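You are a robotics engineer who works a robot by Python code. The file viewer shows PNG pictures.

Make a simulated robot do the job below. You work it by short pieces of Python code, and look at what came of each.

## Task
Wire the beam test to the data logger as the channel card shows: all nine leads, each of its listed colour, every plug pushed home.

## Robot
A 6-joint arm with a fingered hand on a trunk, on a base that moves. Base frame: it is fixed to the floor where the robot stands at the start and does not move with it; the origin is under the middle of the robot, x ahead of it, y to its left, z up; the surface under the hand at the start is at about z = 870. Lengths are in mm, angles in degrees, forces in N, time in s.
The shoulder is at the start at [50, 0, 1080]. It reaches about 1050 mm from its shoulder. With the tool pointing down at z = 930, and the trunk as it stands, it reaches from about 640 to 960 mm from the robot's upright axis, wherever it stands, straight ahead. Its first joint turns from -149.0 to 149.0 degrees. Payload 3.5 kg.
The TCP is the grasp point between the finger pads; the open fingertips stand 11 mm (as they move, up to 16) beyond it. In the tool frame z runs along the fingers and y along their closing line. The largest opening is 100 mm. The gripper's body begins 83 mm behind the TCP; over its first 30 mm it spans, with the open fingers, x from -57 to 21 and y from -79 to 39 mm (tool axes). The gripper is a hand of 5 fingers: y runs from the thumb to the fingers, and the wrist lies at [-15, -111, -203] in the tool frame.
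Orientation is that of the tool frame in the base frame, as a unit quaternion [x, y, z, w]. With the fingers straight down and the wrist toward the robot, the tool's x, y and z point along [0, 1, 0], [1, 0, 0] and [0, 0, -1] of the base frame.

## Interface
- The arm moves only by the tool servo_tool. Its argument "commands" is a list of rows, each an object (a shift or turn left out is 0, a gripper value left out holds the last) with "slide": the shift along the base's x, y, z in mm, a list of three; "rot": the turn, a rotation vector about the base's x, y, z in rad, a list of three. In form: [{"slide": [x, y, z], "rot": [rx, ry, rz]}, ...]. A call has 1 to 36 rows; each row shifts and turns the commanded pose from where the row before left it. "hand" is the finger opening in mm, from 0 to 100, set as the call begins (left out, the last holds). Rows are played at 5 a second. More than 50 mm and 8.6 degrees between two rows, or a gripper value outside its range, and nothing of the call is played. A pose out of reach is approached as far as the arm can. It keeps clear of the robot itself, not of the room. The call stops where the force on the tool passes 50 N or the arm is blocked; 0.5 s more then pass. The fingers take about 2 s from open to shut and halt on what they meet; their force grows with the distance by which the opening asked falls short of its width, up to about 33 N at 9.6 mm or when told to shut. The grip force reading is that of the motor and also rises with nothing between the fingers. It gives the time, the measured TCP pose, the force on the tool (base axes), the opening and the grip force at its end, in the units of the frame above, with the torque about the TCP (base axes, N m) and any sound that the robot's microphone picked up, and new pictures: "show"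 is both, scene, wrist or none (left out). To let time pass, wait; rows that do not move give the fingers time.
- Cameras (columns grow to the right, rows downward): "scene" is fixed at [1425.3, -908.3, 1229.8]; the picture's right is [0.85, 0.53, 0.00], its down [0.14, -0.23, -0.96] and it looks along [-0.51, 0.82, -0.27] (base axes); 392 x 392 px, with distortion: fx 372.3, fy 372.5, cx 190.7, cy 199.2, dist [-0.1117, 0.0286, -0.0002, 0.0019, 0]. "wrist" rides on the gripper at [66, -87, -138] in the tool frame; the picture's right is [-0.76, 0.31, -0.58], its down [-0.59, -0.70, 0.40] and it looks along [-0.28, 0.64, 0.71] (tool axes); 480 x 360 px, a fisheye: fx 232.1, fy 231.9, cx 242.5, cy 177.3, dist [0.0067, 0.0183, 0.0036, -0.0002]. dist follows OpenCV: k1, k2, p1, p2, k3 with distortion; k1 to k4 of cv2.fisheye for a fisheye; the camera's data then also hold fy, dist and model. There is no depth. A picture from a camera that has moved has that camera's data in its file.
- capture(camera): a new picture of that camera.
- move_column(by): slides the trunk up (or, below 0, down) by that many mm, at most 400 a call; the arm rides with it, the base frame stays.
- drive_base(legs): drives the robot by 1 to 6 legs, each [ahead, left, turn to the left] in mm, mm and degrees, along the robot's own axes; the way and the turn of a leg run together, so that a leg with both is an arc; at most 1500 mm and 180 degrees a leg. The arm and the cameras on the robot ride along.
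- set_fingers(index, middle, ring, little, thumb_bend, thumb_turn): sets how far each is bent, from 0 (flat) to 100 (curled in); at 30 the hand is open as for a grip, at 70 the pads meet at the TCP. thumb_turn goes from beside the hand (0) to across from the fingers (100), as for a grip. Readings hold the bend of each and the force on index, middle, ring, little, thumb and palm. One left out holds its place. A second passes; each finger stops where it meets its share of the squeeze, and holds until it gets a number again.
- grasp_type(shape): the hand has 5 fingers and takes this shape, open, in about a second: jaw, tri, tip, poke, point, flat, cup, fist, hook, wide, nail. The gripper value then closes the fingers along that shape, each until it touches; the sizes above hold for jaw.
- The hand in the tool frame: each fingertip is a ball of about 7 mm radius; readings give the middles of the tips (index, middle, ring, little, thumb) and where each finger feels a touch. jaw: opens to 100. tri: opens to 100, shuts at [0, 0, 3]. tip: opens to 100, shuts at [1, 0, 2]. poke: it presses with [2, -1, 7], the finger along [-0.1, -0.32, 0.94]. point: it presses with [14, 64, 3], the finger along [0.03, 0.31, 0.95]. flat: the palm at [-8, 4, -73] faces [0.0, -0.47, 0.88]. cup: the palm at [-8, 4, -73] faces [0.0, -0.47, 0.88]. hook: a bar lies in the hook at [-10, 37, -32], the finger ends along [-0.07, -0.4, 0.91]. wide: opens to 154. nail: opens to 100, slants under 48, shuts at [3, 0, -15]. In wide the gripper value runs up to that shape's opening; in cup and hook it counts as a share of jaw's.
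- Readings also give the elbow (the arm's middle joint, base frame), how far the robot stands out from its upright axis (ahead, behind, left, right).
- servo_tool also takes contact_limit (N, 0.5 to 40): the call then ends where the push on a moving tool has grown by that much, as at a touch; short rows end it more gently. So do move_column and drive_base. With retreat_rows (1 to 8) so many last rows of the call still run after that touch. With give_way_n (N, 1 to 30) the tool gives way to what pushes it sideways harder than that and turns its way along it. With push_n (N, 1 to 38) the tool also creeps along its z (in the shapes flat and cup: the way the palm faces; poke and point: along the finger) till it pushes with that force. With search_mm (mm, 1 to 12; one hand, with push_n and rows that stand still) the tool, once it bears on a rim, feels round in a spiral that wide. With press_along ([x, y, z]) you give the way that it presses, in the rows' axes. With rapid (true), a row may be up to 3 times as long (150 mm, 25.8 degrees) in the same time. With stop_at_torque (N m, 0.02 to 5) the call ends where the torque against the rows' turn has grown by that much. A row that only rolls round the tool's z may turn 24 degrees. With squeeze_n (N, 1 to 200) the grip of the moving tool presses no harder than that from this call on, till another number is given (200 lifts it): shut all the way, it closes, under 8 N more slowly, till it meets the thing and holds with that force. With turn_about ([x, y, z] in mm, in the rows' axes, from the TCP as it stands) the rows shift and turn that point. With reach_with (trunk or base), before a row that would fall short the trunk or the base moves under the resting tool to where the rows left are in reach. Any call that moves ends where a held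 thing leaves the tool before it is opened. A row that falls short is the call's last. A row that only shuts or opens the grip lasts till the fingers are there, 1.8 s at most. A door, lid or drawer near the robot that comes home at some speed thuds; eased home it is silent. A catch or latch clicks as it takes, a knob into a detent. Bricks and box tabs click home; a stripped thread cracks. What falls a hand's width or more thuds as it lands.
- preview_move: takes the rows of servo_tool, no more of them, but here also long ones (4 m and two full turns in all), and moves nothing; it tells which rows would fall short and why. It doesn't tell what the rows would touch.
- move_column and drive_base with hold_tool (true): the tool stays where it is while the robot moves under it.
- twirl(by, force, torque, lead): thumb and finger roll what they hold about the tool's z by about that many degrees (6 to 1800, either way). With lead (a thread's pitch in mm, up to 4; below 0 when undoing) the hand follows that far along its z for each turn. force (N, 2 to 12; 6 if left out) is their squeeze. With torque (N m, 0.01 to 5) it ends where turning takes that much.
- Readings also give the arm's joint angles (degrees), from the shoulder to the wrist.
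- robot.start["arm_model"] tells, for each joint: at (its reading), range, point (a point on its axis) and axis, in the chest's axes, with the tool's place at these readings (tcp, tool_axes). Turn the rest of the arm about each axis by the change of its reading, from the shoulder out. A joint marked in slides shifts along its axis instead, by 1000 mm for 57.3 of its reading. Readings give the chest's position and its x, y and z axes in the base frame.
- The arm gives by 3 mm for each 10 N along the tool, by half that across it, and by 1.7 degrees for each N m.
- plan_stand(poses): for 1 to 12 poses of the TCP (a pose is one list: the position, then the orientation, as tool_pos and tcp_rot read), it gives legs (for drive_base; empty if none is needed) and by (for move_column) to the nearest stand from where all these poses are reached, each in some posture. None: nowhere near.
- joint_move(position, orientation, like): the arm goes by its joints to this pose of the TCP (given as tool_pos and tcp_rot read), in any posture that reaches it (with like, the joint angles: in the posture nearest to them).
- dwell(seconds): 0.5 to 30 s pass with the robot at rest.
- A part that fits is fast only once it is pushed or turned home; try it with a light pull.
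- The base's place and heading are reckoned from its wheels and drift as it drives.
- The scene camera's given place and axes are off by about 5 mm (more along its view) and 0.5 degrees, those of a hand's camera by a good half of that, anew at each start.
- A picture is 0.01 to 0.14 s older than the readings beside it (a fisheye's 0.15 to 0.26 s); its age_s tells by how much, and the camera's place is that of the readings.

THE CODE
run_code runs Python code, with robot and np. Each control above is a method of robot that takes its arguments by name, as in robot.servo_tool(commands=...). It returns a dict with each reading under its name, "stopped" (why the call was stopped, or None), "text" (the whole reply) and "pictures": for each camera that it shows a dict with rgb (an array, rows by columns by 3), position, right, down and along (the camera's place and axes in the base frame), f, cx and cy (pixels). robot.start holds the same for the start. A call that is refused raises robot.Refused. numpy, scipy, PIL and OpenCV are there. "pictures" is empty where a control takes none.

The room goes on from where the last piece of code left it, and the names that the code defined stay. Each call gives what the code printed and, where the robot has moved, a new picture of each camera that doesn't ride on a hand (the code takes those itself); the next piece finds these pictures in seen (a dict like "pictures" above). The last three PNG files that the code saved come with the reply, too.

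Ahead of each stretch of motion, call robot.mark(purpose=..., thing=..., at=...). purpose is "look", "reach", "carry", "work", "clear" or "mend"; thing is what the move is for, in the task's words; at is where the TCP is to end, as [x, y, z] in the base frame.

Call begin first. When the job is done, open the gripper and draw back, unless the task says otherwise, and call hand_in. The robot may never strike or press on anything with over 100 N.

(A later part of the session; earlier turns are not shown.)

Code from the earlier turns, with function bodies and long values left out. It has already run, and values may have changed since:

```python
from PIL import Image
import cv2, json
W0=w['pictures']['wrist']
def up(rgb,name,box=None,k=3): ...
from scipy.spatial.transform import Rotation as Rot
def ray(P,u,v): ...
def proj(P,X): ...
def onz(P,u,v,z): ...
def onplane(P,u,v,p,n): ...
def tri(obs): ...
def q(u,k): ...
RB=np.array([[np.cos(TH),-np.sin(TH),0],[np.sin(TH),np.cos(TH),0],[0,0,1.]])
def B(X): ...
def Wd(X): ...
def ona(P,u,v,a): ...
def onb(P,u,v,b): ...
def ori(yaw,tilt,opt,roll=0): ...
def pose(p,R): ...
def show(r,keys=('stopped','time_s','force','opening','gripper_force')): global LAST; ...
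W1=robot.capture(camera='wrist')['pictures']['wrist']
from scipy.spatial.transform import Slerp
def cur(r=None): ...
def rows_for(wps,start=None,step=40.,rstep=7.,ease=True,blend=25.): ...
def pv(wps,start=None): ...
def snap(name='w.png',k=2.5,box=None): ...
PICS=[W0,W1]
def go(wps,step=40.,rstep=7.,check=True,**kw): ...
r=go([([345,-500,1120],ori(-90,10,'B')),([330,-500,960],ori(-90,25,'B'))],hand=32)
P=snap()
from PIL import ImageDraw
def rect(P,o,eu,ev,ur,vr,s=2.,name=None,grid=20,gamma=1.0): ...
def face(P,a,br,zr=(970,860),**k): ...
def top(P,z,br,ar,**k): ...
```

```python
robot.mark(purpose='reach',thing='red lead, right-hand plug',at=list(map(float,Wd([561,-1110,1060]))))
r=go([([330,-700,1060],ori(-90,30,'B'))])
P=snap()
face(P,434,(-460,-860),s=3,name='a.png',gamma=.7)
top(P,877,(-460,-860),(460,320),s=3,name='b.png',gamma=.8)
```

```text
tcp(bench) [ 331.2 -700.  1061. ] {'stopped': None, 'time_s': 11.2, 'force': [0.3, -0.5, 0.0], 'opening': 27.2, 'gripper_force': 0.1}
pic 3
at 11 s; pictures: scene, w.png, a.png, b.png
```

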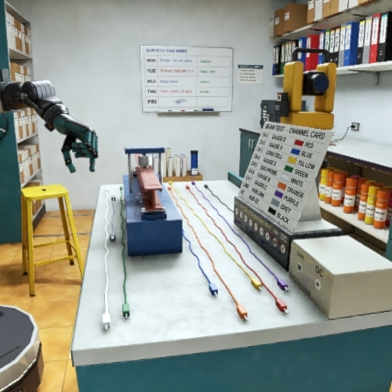

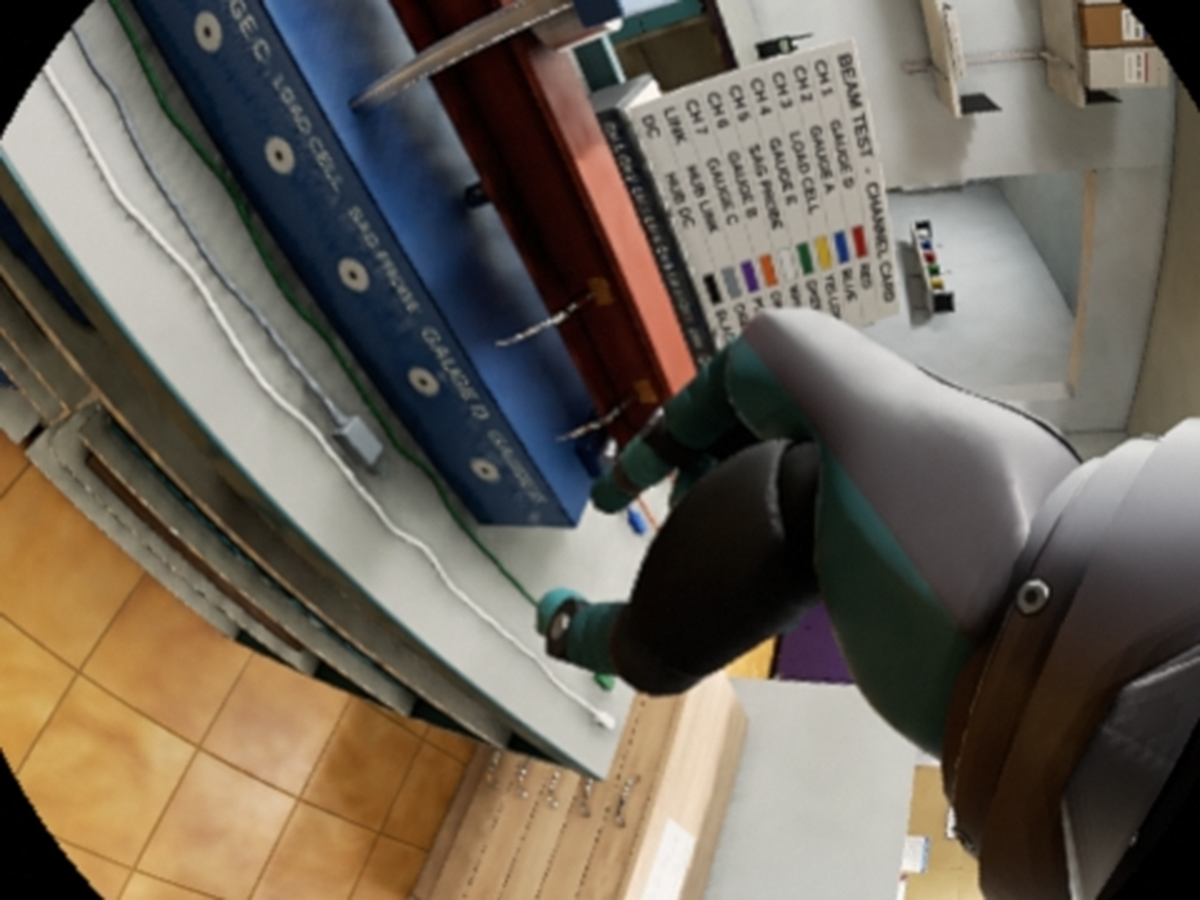

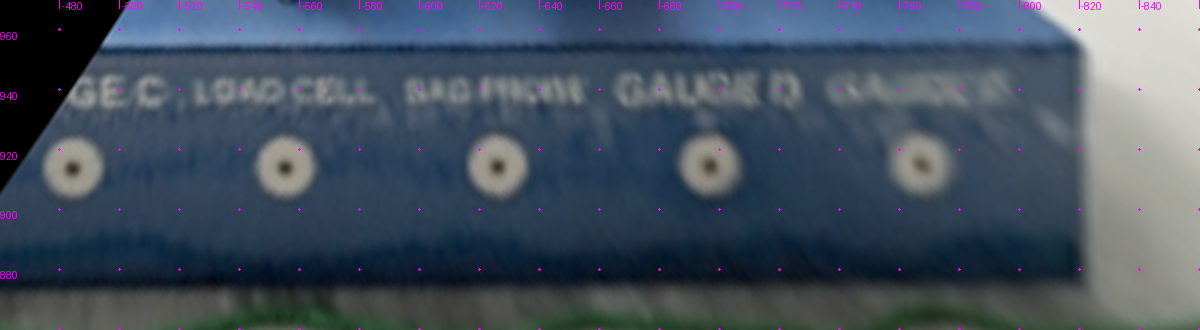

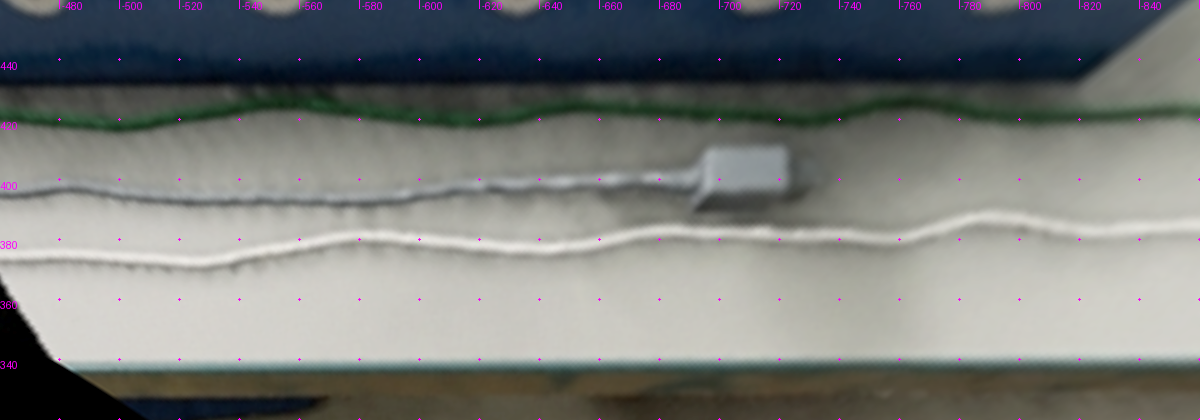

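```python
t=np.radians(20)
rect(P,[775,-800,950],[-0.08,1,0],[np.sin(t),0,np.cos(t)],(200,-200),(270,-30),s=2.5,name='a.png',grid=0)
d=Wd([231,-410,0])
r=robot.drive_base(legs=[[float(d[0]),float(d[1]),0]]);print(r['text']);show(r)
P=snap()
S=robot.capture(camera='scene')['pictures']['scene'];up(S['rgb'],'s.png',k=3)
```

```text
time_s: 14.2
tool_pos: [1166.1, -433.6, 1061.4]
tcp_rot: [0.386, 0.885, -0.104, 0.237]
force: [0.1, 0.7, -0.2]
moment: [-0.01, -0.01, 0.0]
opening: 27.2
gripper_force: 0.0
shape: tip
bend: [55.0, 91.0, 94.0, 96.0, 58.0, 100.0]
finger forces: [0.0, 0.0, 0.0, 0.1, 0.0, 0.1]
fingertips: [[-0.8, 23.1, 4.3], [-8.9, -12.3, -32.0], [-23.0, -17.2, -40.9], [-33.4, -16.0, -47.3], [-0.3, -24.0, 3.4]]
joint angles: [-3.9, 93.1, 0.0, 7.0, 5.6, -47.1, -51.7]
elbow: [927.8, -455.4, 1239.7]
trunk travel left (down, up): [-707.0, 3.0]
robot x, y, heading: [376.1, -483.1, -0.2]
stands out: [827.0, 347.0, 310.0, 310.0]
chest position: [374.9, -483.4, 1211.6]
chest axes: [[1.0, -0.0054, 0.0009], [0.0054, 1.0, -0.0009], [-0.0009, 0.0009, 1.0]]
tcp(bench) [  557.1 -1112.4  1061.4] {'stopped': None, 'time_s': 14.2, 'force': [0.1, 0.7, -0.2], 'opening': 27.2, 'gripper_force': 0.0}
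pic 4
at 14 s; pictures: scene, a.png, w.png, s.png
```

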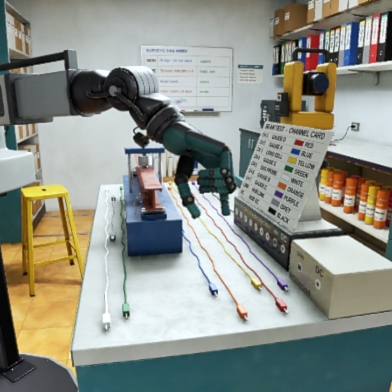

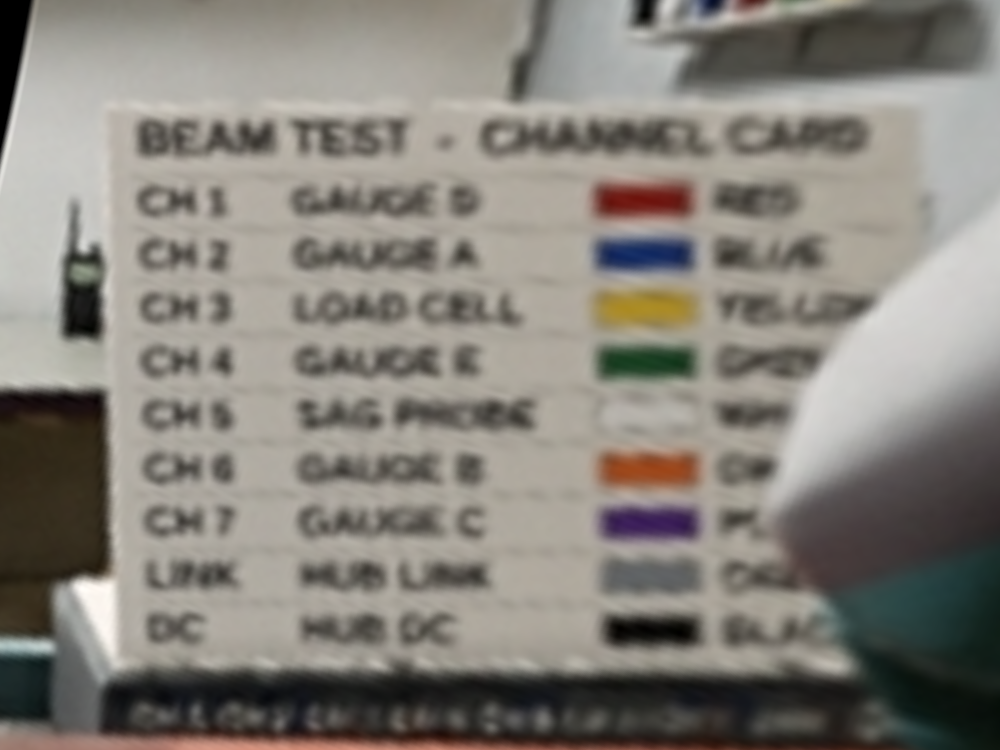

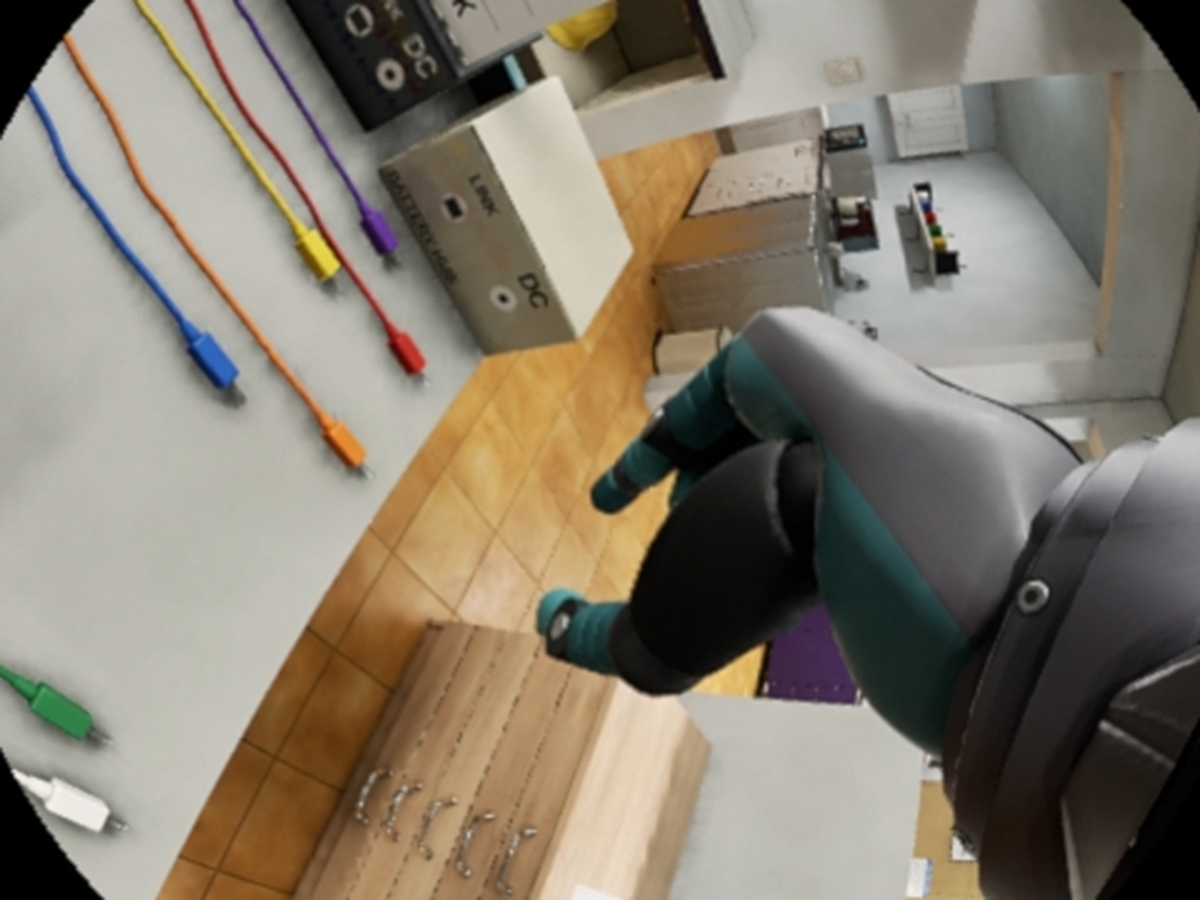

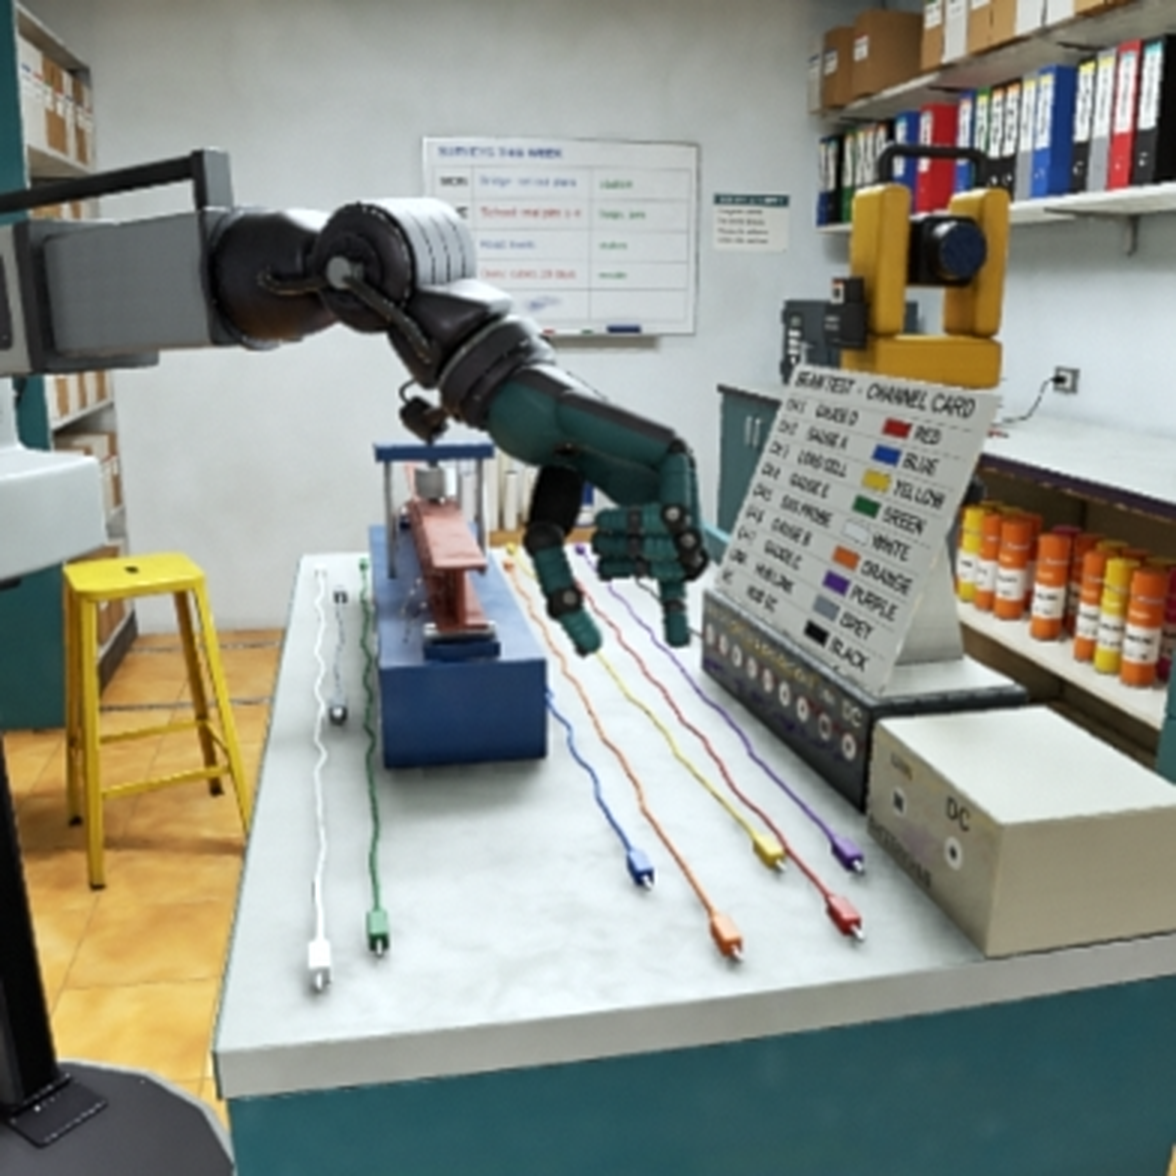

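```python
top(P,878,(-940,-1170),(790,560),s=5,name='a.png',grid=10,gamma=.8)
face(S,0,(0,1)) 
rect(S,[0,-1120,0],[1,0,0],[0,0,1],(400,660),(1250,1030),s=4,name='b.png',gamma=.6,grid=10)
face(P,762,(-880,-1170),s=4,name='c.png',gamma=.7,grid=10)
p,R=cur()
for t in LAST['fingertips']: print(p+R@np.array(t))
```

```text
[  580.2 -1115.3  1058.1]
[  544.9 -1104.1  1093.6]
[  540.  -1111.8  1108.3]
[  541.2 -1117.6  1119.1]
[  533.1 -1114.3  1058.6]
at 14 s; pictures: a.png, b.png, c.png
```

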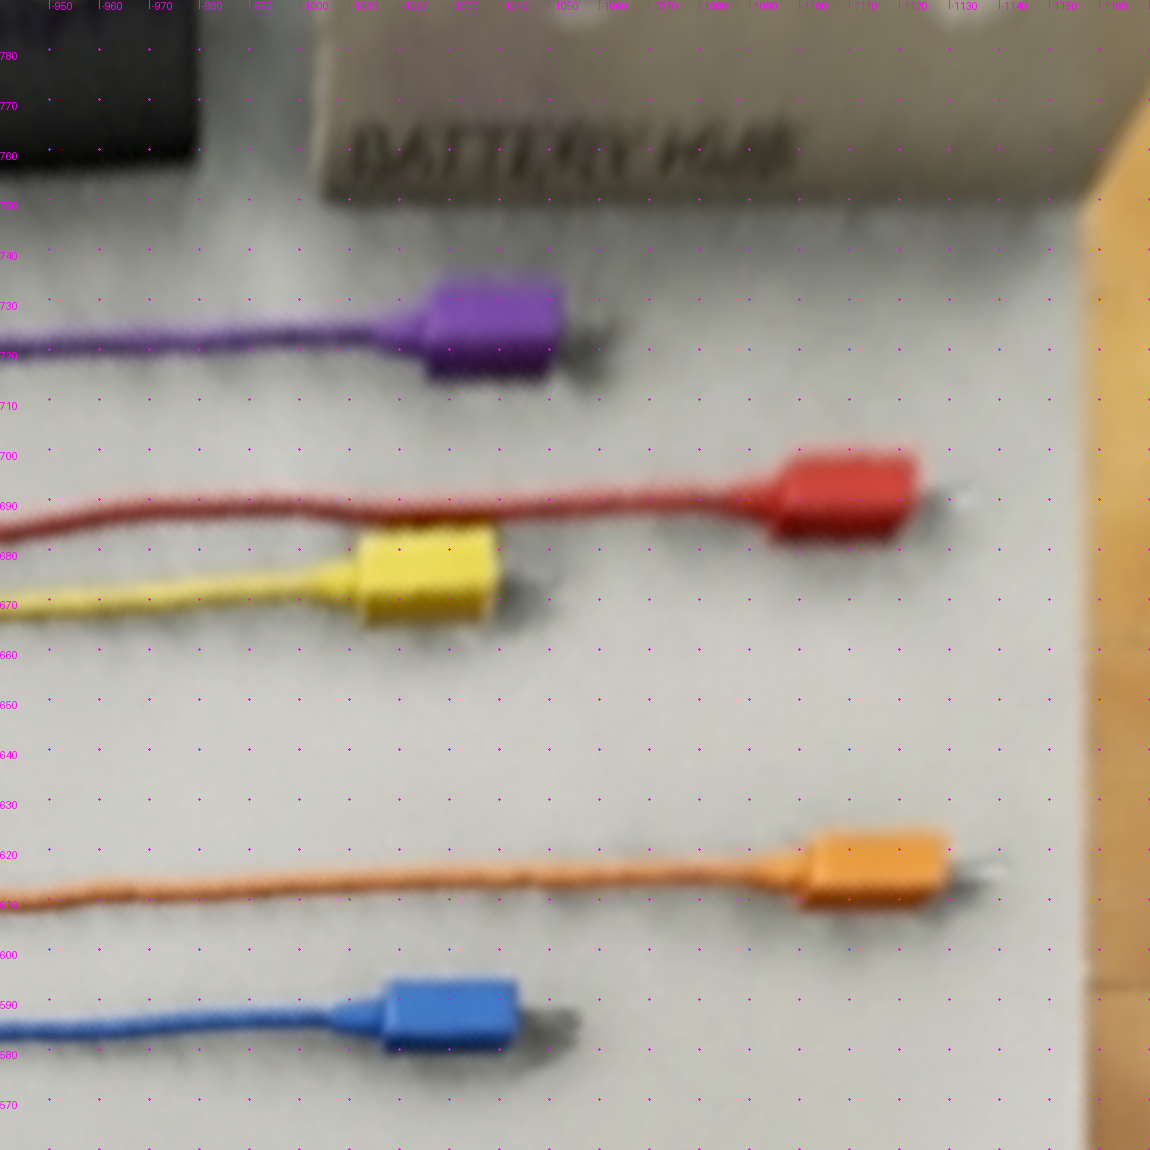

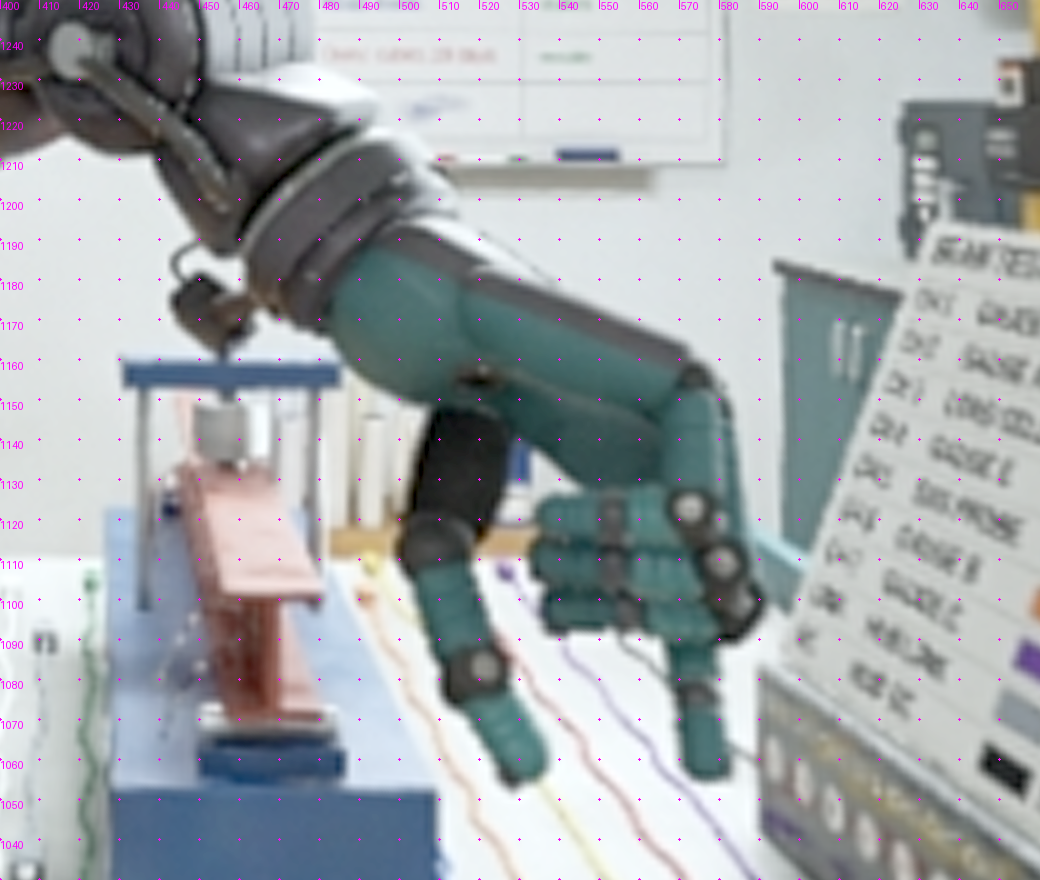

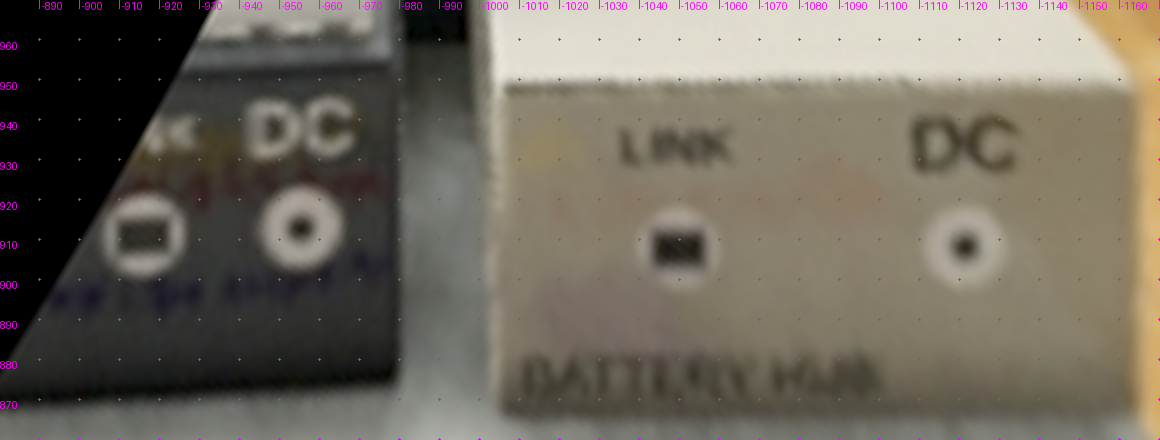

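```python
def mark(purpose,thing,p): robot.mark(purpose=purpose,thing=thing,at=[float(round(x,1)) for x in Wd(p)])
mark('reach','red lead, logger-end plug',[691,-1110,878])
r=go([([691,-1108,915],ori(-90,30,'B'))])
P=snap()
top(P,878,(-1060,-1150),(740,650),s=10,name='a.png',grid=10,gamma=.8)
p,R=cur()
I=Image.fromarray(P['rgb']).crop((190,170,290,270)).resize((1000,1000),Image.LANCZOS);D=ImageDraw.Draw(I)
for t in (LAST['fingertips'][0],LAST['fingertips'][4]):
    X=Wd(p+R@np.array(t));uv=proj(P,X)[0];rr=7/np.linalg.norm(X-P['position'])*232*10
    x=(uv[0]-190+.5)*10;y=(uv[1]-170+.5)*10;D.ellipse([x-rr,y-rr,x+rr,y+rr],outline=(255,0,0))
I.save('b.png')
Rc=np.stack([P['right'],P['down'],P['along']],1);Rt=RB@R
print(np.round(Rt.T@Rc,4).tolist(),Rt.T@(np.array(P['position'])-Wd(p)),LAST['tcp_rot'],P['position'])
```

```text
tcp(bench) [  690.  -1109.7   913. ] {'stopped': None, 'time_s': 16.4, 'force': [0.6, 0.3, -0.3], 'opening': 27.2, 'gripper_force': 0.1}
pic 5
[[-0.7561, -0.5904, -0.2826], [0.3077, -0.7016, 0.6427], [-0.5777, 0.399, 0.712]] [  65.5  -86.  -139. ] [0.386, 0.885, -0.104, 0.237] [1112.7 -306.9 1000.7]
at 16 s; pictures: scene, w.png, a.png, b.png
```

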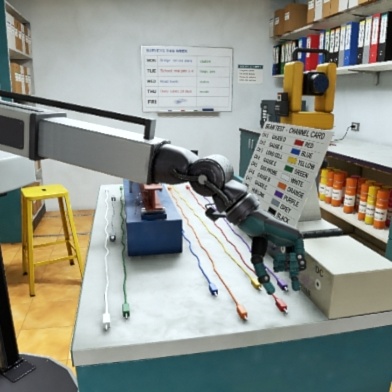

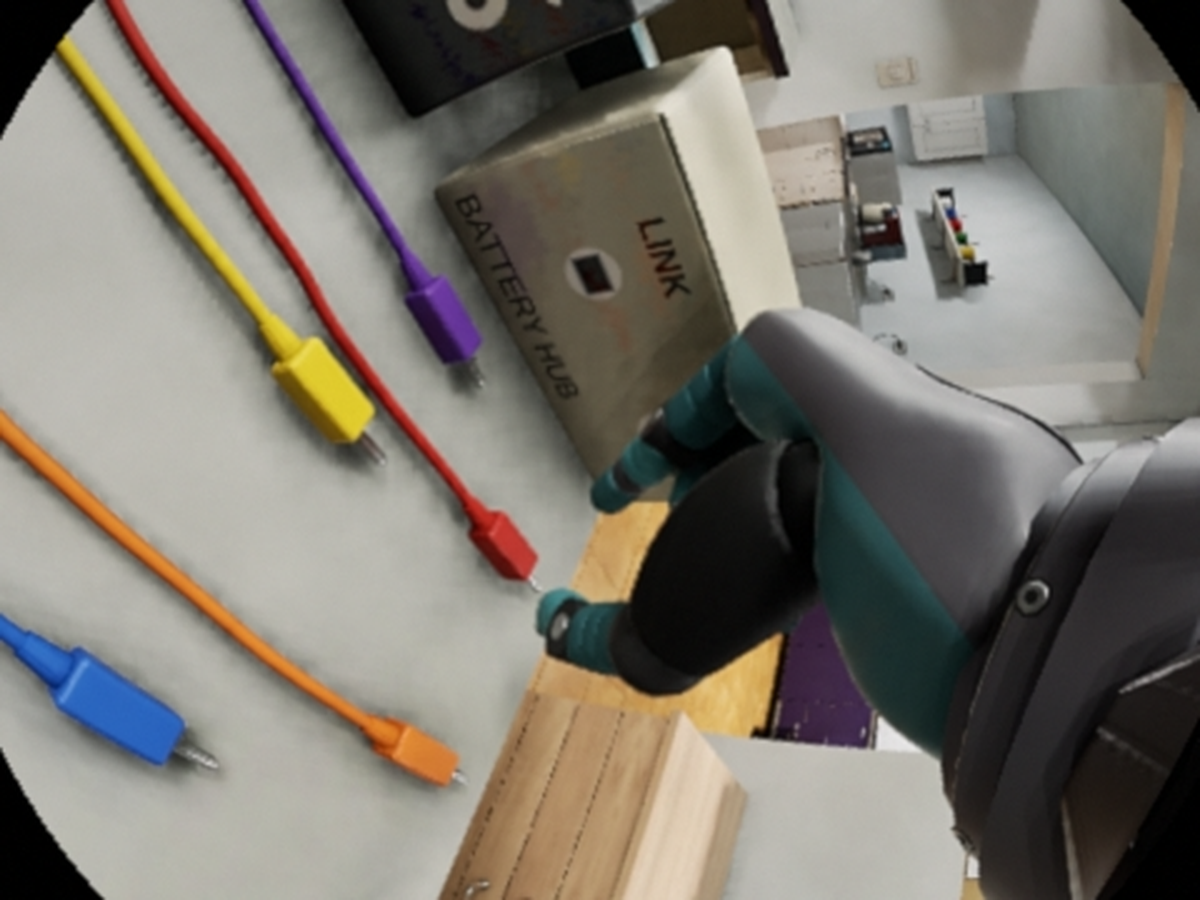

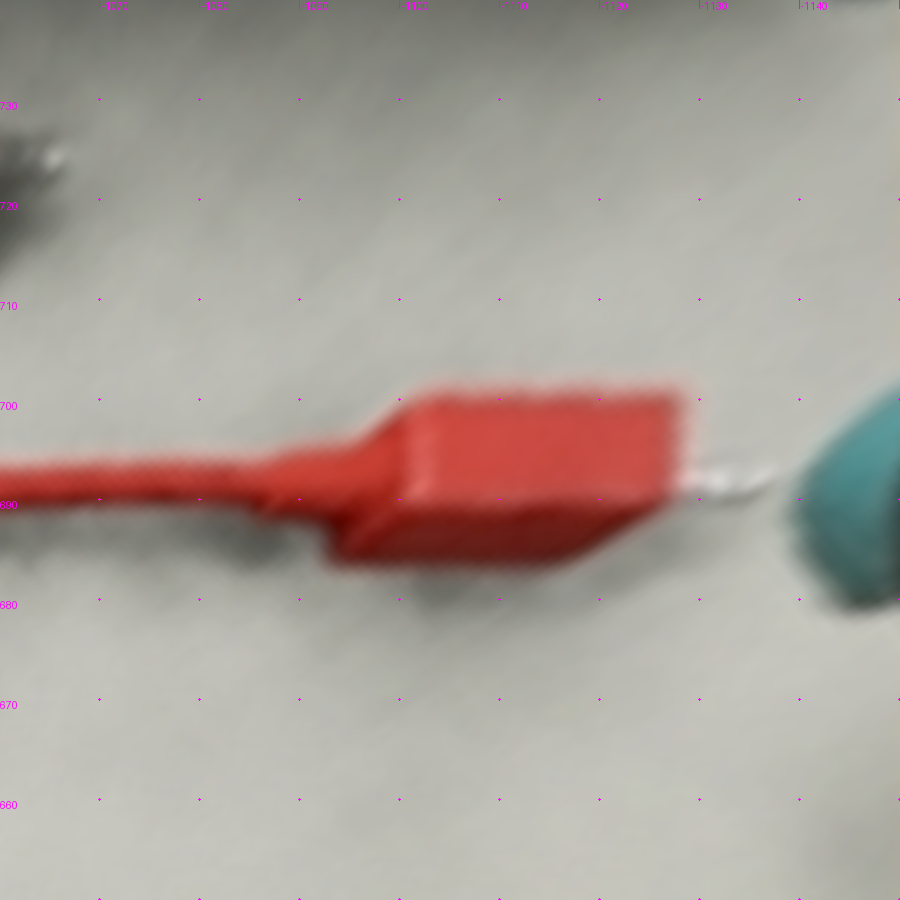

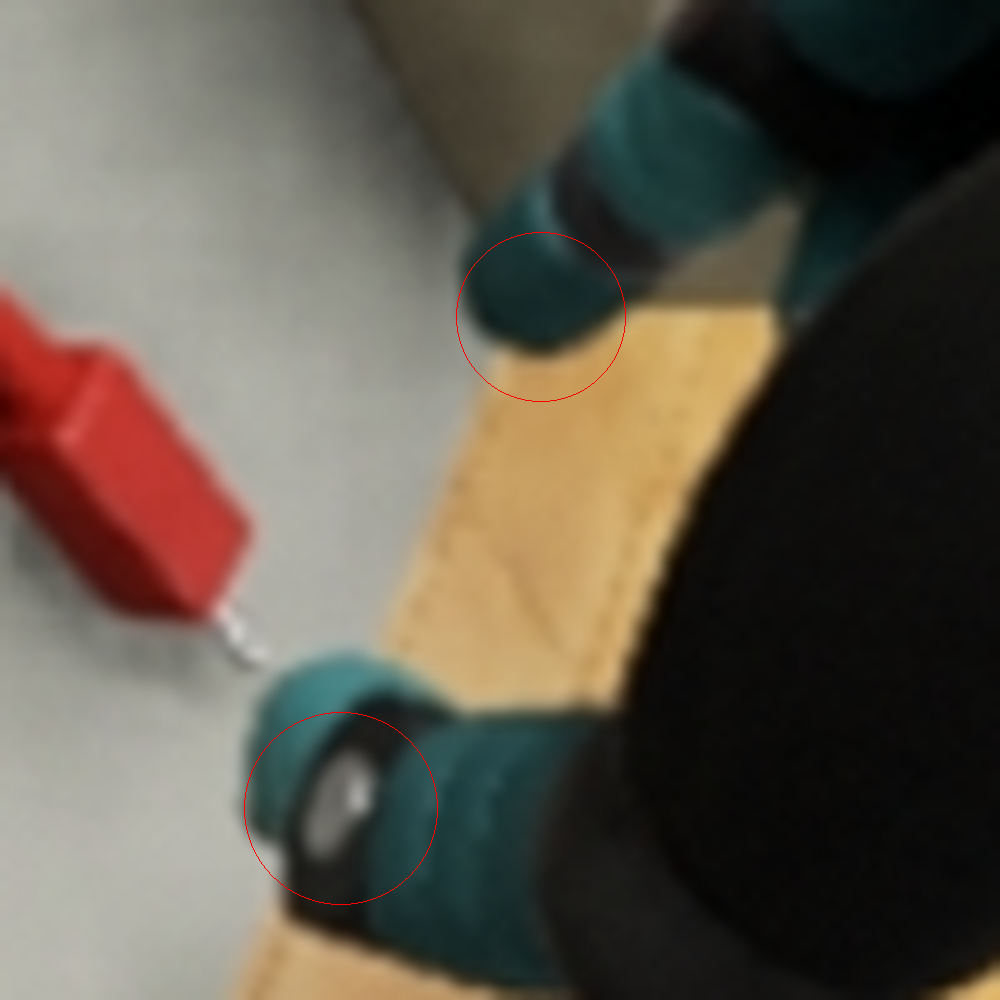

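```python
from scipy.optimize import least_squares
def circ(P,tips,box,name):
    p,R=P['tcp'];k=10
    I=Image.fromarray((255*(P['rgb']/255.)**.7).astype(np.uint8)).crop(box).resize(((box[2]-box[0])*k,(box[3]-box[1])*k),Image.LANCZOS);D=ImageDraw.Draw(I)
    for t in tips:
        X=Wd(p+R@np.array(t));uv=proj(P,X)[0];rr=7/np.linalg.norm(X-P['position'])*232*k
        x=(uv[0]-box[0]+.5)*k;y=(uv[1]-box[1]+.5)*k;D.ellipse([x-rr,y-rr,x+rr,y+rr],outline=(255,0,0))
    I.save(name)
W0['tcp']=(B(robot.start['tool_pos']),RB.T@Rot.from_quat(robot.start['tcp_rot']).as_matrix())
W1['tcp']=(B([632.2,-94.6,1208.6]),RB.T@Rot.from_quat([0.709,0.706,0,0.002]).as_matrix());W1['tips']=[[0.8,55.2,0.1],0,0,0,[0.1,-57.8,3.5]]
circ(W1,[W1['tips'][0],W1['tips'][4]],(180,150,280,310),'a.png')
for P in PICS:
    p,R=P['tcp'];Rc=np.stack([P['right'],P['down'],P['along']],1);Rt=RB@R
    print(np.round(Rt.T@(np.array(P['position'])-Wd(p)),2).tolist(),np.round(Rot.from_matrix(Rt.T@Rc).as_rotvec(degrees=True),2).tolist())
HM=np.full((360,480),255,np.uint8)
cv2.fillPoly(HM,[np.array([(190,225),(228,180),(285,120),(330,115),(440,170),(480,160),(480,360),(370,360),(330,290),(240,310),(190,305)])],0)
yy,xx=np.mgrid[:360,:480];HM[np.hypot(xx-242,yy-177)>255]=0
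sift=cv2.SIFT_create(contrastThreshold=0.02)
def feats(P):
    if 'kp' not in P:
        g=cv2.cvtColor(P['rgb'],cv2.COLOR_RGB2GRAY);g=cv2.resize(g,None,fx=2,fy=2,interpolation=cv2.INTER_CUBIC)
        kp,de=sift.detectAndCompute(g,cv2.resize(HM,None,fx=2,fy=2,interpolation=cv2.INTER_NEAREST))
        P['kp']=np.array([((k.pt[0]-.25+.5)/2-.5,(k.pt[1]-.25+.5)/2-.5) for k in kp]);P['de']=de
    return P['kp'],P['de']
def camrays(P,uv):
    uv=np.atleast_2d(uv);x=(uv[:,0]-P['cx'])/P['f'];y=(uv[:,1]-P['cy'])/P['fy'];td=np.hypot(x,y);k=P['dist'];t=td.copy()
    for i in range(10):
        t-=(t*(1+k[0]*t**2+k[1]*t**4+k[2]*t**6+k[3]*t**8)-td)/(1+3*k[0]*t**2+5*k[1]*t**4+7*k[2]*t**6+9*k[3]*t**8)
    return np.stack([np.sin(t)*x/td,np.sin(t)*y/td,np.cos(t)],1)
def camT(P,c):
    Rc=np.stack([P['right'],P['down'],P['along']],1)
    return np.array(P['position'])+Rc@c[:3],Rc@Rot.from_rotvec(np.radians(c[3:6])).as_matrix()
def epi(Pa,Pb,da,db,c):
    oa,Ra=camT(Pa,c);ob,Rb=camT(Pb,c);a=da@Ra.T;b=db@Rb.T;t=ob-oa;t/=np.linalg.norm(t)
    na=np.cross(t,a);nb=np.cross(t,b)
    return 232*np.sum(na*b,1)/np.sqrt(np.sum(na*na,1)+np.sum(nb*nb,1))
def match(i,j,thr=5):
    (ka,da),(kb,db)=feats(PICS[i]),feats(PICS[j])
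    m=[a for a,b in cv2.BFMatcher().knnMatch(da,db,k=2) if a.distance<.75*b.distance]
    if not m: return None
    A=camrays(PICS[i],ka[[a.queryIdx for a in m]]);Bb=camrays(PICS[j],kb[[a.trainIdx for a in m]])
    e=epi(PICS[i],PICS[j],A,Bb,np.zeros(6));ok=abs(e)<thr
    print(i,j,len(m),ok.sum(),np.round(np.median(abs(e[ok])),2) if ok.any() else None)
    return (i,j,A[ok],Bb[ok])
MS=[match(*ij) for ij in[(1,2),(1,3),(2,3),(4,5)]]
```

```text
[66.98, -87.69, -139.4] [-37.78, 45.52, 138.7]
[66.54, -86.89, -139.13] [-37.63, 45.34, 138.92]
[64.37, -86.82, -139.39] [-37.52, 45.48, 138.79]
[65.92, -85.96, -137.5] [-37.49, 45.51, 138.68]
[65.78, -88.31, -137.55] [-37.77, 45.43, 138.72]
[65.46, -85.99, -138.98] [-37.65, 45.59, 138.71]
1 2 82 22 0.23
1 3 122 70 1.09
2 3 105 65 0.38
4 5 99 68 0.4
at 16 s; pictures: a.png
```

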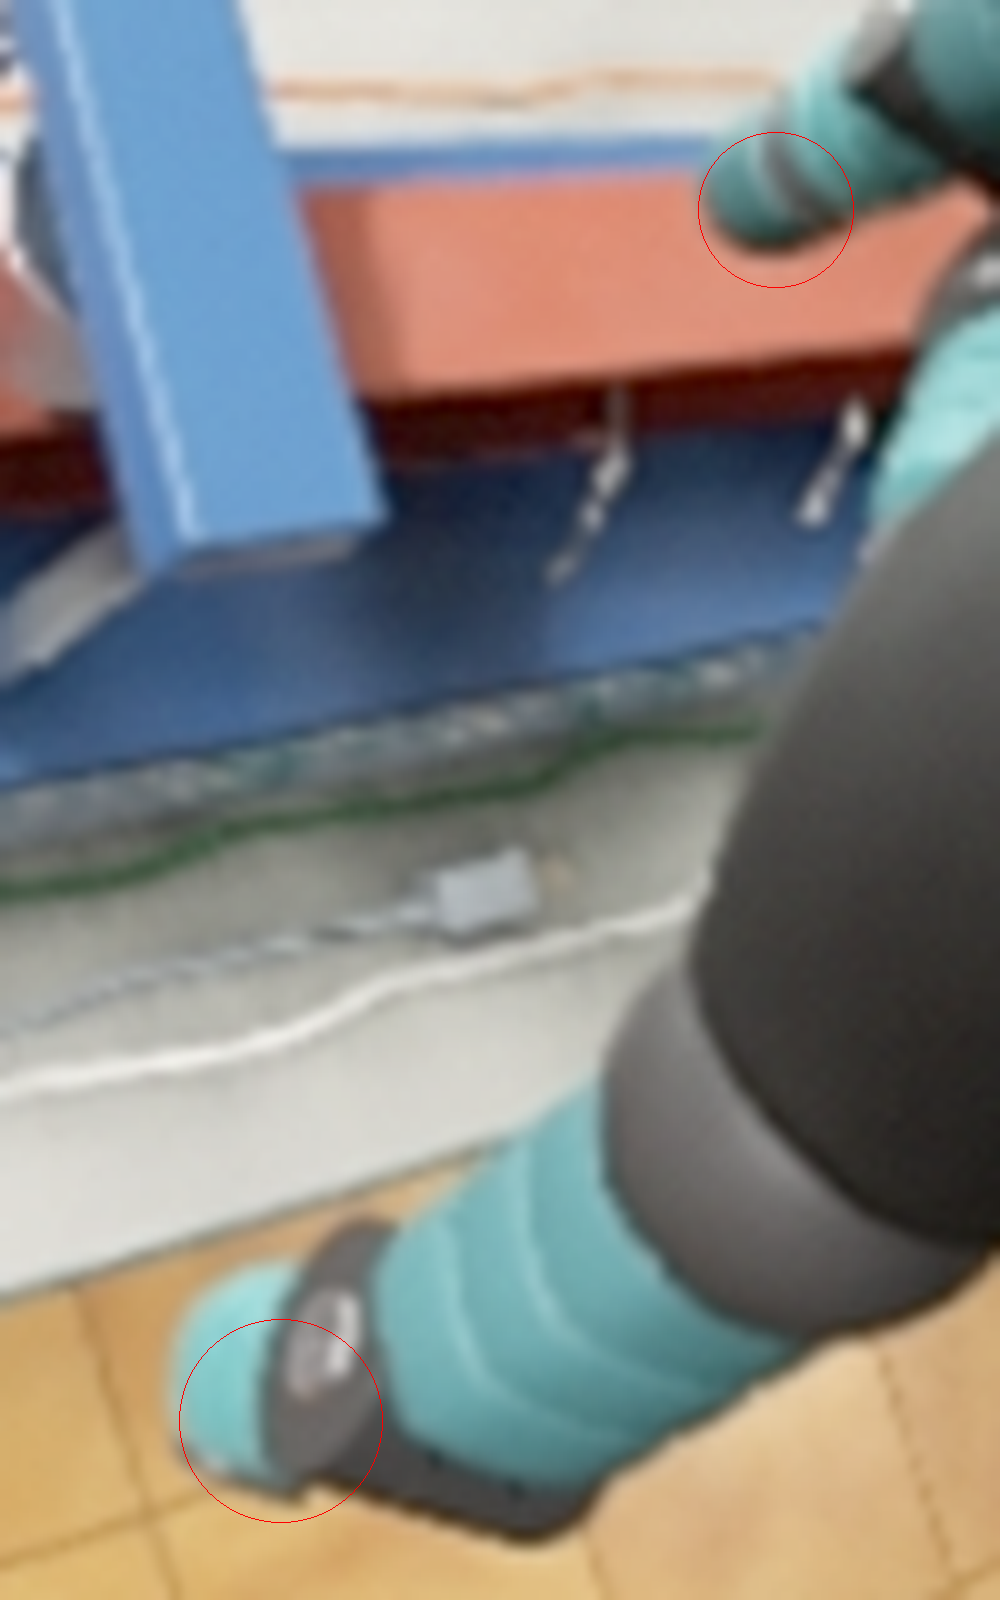

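```python
def mount():
    ts=[];rs=[]
    for P in PICS:
        p,R=P['tcp'];Rc=np.stack([P['right'],P['down'],P['along']],1);Rt=RB@R
        ts.append(Rt.T@(np.array(P['position'])-Wd(p)));rs.append(Rt.T@Rc)
    return np.mean(ts,0),Rot.from_matrix(np.array(rs)).mean().as_matrix()
MT,MR=mount();print(MT)
def toolcam(c=None):
    c=CAL if c is None else c
    Rc=MR@Rot.from_rotvec(np.radians(c[3:6])).as_matrix()
    Q={k:W0[k] for k in('f','fy','cx','cy','dist','model')};Q.update(position=MT+MR@c[:3],right=Rc[:,0],down=Rc[:,1],along=Rc[:,2]);return Q
TIPS=[([0.8,55.2,0.1],(257.0,167.0)),([0.1,-57.8,3.5],(207.5,287.5)),([-0.8,23.1,4.3],(243.5,197.2)),([-0.3,-24,3.4],(223.5,244.7))]
def calres(x):
    c=x[:6];e=[c[:3]/3,c[3:]/0.3]
    for t,uv in TIPS: e.append((proj(toolcam(c),t)[0]-uv)/0.7)
    d=x[6:].reshape(-1,6);e+= [(d[:,:3]/0.5).ravel(),(d[:,3:]/0.06).ravel()]
    for i,j,A,Bb in MS:
        def Pp(i):
            o,Rc=camT(PICS[i],d[i]);return dict(position=o,right=Rc[:,0],down=Rc[:,1],along=Rc[:,2])
        r=epi(Pp(i),Pp(j),A,Bb,c)/0.3; e.append(np.sign(r)*np.sqrt(2*np.log1p(r*r/2)))
    return np.concatenate(e)
def calib():
    global CAL,DEV
    s=least_squares(calres,np.zeros(6+6*len(PICS)));CAL=s.x[:6];DEV=s.x[6:].reshape(-1,6)
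    sd=np.sqrt(np.diag(np.linalg.inv(s.jac.T@s.jac)))[:6]
    print(np.round(CAL,2).tolist(),np.round(sd,2).tolist(),s.cost)
    for t,uv in TIPS: print(proj(toolcam(),t)[0]-uv)
calib();print(np.round(DEV,2).tolist())
def C(P):
    o,Rc=camT(P,CAL);Q=dict(P);Q.update(position=o,right=Rc[:,0],down=Rc[:,1],along=Rc[:,2]);return Q
```

```text
[  65.8  -86.9 -138.7]
[0.53, 1.38, -0.56, -0.44, -0.04, 0.04] [0.43, 0.58, 1.02, 0.12, 0.1, 0.14] 208.8375351907992
[-0.7  0.1]
[-1.2  0.2]
[ 0.7 -0.6]
[0.9 0.6]
[[0.0, 0.0, -0.0, 0.0, -0.0, 0.0], [0.26, 0.3, 0.18, -0.01, 0.0, 0.08], [-0.39, -0.49, 0.12, 0.02, -0.04, -0.08], [0.44, 0.09, -0.11, 0.01, 0.01, -0.02], [0.63, 0.32, 0.56, -0.02, 0.07, 0.01], [-0.63, -0.32, -0.56, -0.01, -0.03, -0.0]]
at 16 s; pictures: none, as the robot has not moved
```

```python
from scipy.ndimage import map_coordinates,gaussian_filter
SG=np.array([[i,j,k] for i in(-1,1) for j in(-1,1) for k in(-1,1)],float)
EDG=[(i,j) for i in range(8) for j in range(i+1,8) if np.sum(SG[i]!=SG[j])==1]
def plugR(yaw,pitch=0,roll=0): return Rot.from_euler('ZYX',[yaw,-pitch,roll],degrees=True).as_matrix()
def sil_pts(Q,c,Rp,dims,inner=False,n=8,W=Wd):
    """sample points (unit box coords) on silhouette edges; returns unit coords and edge direction"""
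    cam=Rp.T@((B(Q['position']) if W is Wd else np.array(Q['position']))-c);out=[]
    for i,j in EDG:
        ax=int(np.argmax(SG[i]!=SG[j]));oth=[k for k in range(3) if k!=ax]
        vis=[SG[i][k]*cam[k]>dims[k]/2 for k in oth]
        if sum(vis)==1 or (inner and sum(vis)==2):
            m=n*2 if ax==0 else n
            for t in np.linspace(.2,.8,m) if ax else np.linspace(.1,.9,m):
                u=SG[i]*(1-t)+SG[j]*t
                if ax!=0 and u[0]<0 and abs(u[ax])<.55: continue
                out.append((u,ax,sum(vis)))
    return out
def edge_search(img,uv,nrm,rng):
    ts=np.arange(-rng-1,rng+1.01,.25);pts=uv[:,None,:]+ts[None,:,None]*nrm[:,None,:]
    v=np.stack([map_coordinates(img[...,k],[pts[...,1],pts[...,0]],order=3,mode='nearest') for k in range(3)],-1)
    g=np.linalg.norm(v[:,4:]-v[:,:-4],axis=-1);tt=ts[2:-2];g=g*np.exp(-.5*(tt/(rng*1.2))**2)
    k=np.clip(g.argmax(1),1,len(tt)-2);i=np.arange(len(k));a,b,c=g[i,k-1],g[i,k],g[i,k+1]
    off=np.clip(.5*(a-c)/np.minimum(a-2*b+c,-1e-6),-1,1)
    return tt[k]+.25*off,b
def prep(P,chroma):
    key='im%s'%chroma
    if key not in P:
        x=P['rgb'].astype(float)
        if chroma:
            s=x.sum(-1,keepdims=True)/3; x=(x-s)/np.sqrt(s+20)*10+s*.15
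        P[key]=gaussian_filter(x,(.5,.5,0))
    return P[key]
def fit_edges(items,x0,free,rngs=(4,3,2,1.5,1.5),prior=None):
    """items: list of (Q,img,func(x)->(c,Rp,dims),W,mask)"""
    x=np.array(x0,float);free=np.array(free)
    for rng in rngs:
        obs=[]
        for Q,img,f,W,mask in items:
            c,Rp,dims=f(x);sp=sil_pts(Q,c,Rp,dims,W=W);U=np.array([s[0] for s in sp]);ax=np.array([s[1] for s in sp])
            X=c+(U*dims/2)@Rp.T;uv=proj(Q,W(X));t=proj(Q,W(X+Rp.T[ax]*.5))-uv;t/=np.linalg.norm(t,axis=1,keepdims=True);n=np.stack([-t[:,1],t[:,0]],1)
            ok=(uv[:,0]>3)&(uv[:,0]<476)&(uv[:,1]>3)&(uv[:,1]<356)
            if mask is not None: ok&=mask[np.clip(uv[:,1].round().astype(int),0,359),np.clip(uv[:,0].round().astype(int),0,479)]>0
            d,g=edge_search(img,uv,n,rng);obs.append((U[ok],(uv+n*d[:,None])[ok],n[ok],np.minimum(g[ok]/np.median(g[ok]),1)))
        def res(y):
            xx=x.copy();xx[free]=y;e=[]
            for (Q,img,f,W,mask),(U,tg,n,w) in zip(items,obs):
                c,Rp,dims=f(xx);e.append(w*np.sum((proj(Q,W(c+(U*dims/2)@Rp.T))-tg)*n,1))
            if prior is not None: e.append(((xx-np.array(x0))/np.array(prior))[free])
            return np.concatenate(e)
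        s=least_squares(res,x[free],loss='soft_l1',f_scale=.4);x[free]=s.x
    return x,float(np.sqrt(np.mean(s.fun**2)))
def overlay(Q,rgb,c,Rp,dims,name=None,W=Wd,half=32,k=12,pin=12,extra=(),gamma=.8):
    u0,v0=np.round(proj(Q,W(c))[0]).astype(int)-half
    I=Image.fromarray((255*(rgb/255.)**gamma).astype(np.uint8)).crop((u0,v0,u0+2*half,v0+2*half)).resize((2*half*k,)*2,Image.LANCZOS);D=ImageDraw.Draw(I)
    f=lambda X:tuple((proj(Q,W(X))[0]-[u0,v0]+.5)*k)
    V=c+(SG*dims/2)@Rp.T
    for i,j in EDG: D.line([f(V[i]),f(V[j])],fill=(0,255,255))
    D.line([f(c+Rp[:,0]*dims[0]/2),f(c+Rp[:,0]*(dims[0]/2+pin))],fill=(255,0,255))
    D.line([f(c-Rp[:,0]*dims[0]/2),f(c-Rp[:,0]*(dims[0]/2+10))],fill=(255,255,0))
    for X in extra:
        x,y=f(X);D.ellipse([x-4,y-4,x+4,y+4],outline=(0,255,0))
    if name:I.save(name)
    return I
def sheet(ims,name,cols=3):
    w,h=ims[0].size;I=Image.new('RGB',(w*min(cols,len(ims)),h*((len(ims)+cols-1)//cols)))
    for i,m in enumerate(ims): I.paste(m,(w*(i%cols),h*(i//cols)))
    I.save(name)
init=dict(red=(691,-1110),yellow=(675,-1025),purple=(724,-1038),orange=(616,-1115),blue=(587,-1029))
x0=[25,11,11,876]+sum([[a,b,-90] for a,b in init.values()],[])
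items=[]
for i,n in enumerate(init):
    f=lambda x,i=i:(np.array([x[4+3*i],x[5+3*i],x[3]]),plugR(x[6+3*i]),x[:3])
    for P in PICS[4:6]: items.append((C(P),prep(P,1),f,Wd,None))
x,e=fit_edges(items,x0,range(len(x0)));print(x[:4],x[4:].reshape(-1,3),e)
sheet([overlay(it[0],it[0]['rgb'],*it[2](x),k=6) for it in items],'a.png',4)
```

```text
[ 25.4  11.2   9.9 874.2] [[  692.1 -1114.2   -90.1]
 [  676.6 -1030.2   -88. ]
 [  726.4 -1043.8   -90.9]
 [  616.3 -1119.7   -90.7]
 [  587.5 -1032.9   -89.4]] 0.42821760785943236
at 16 s; pictures: a.png
```

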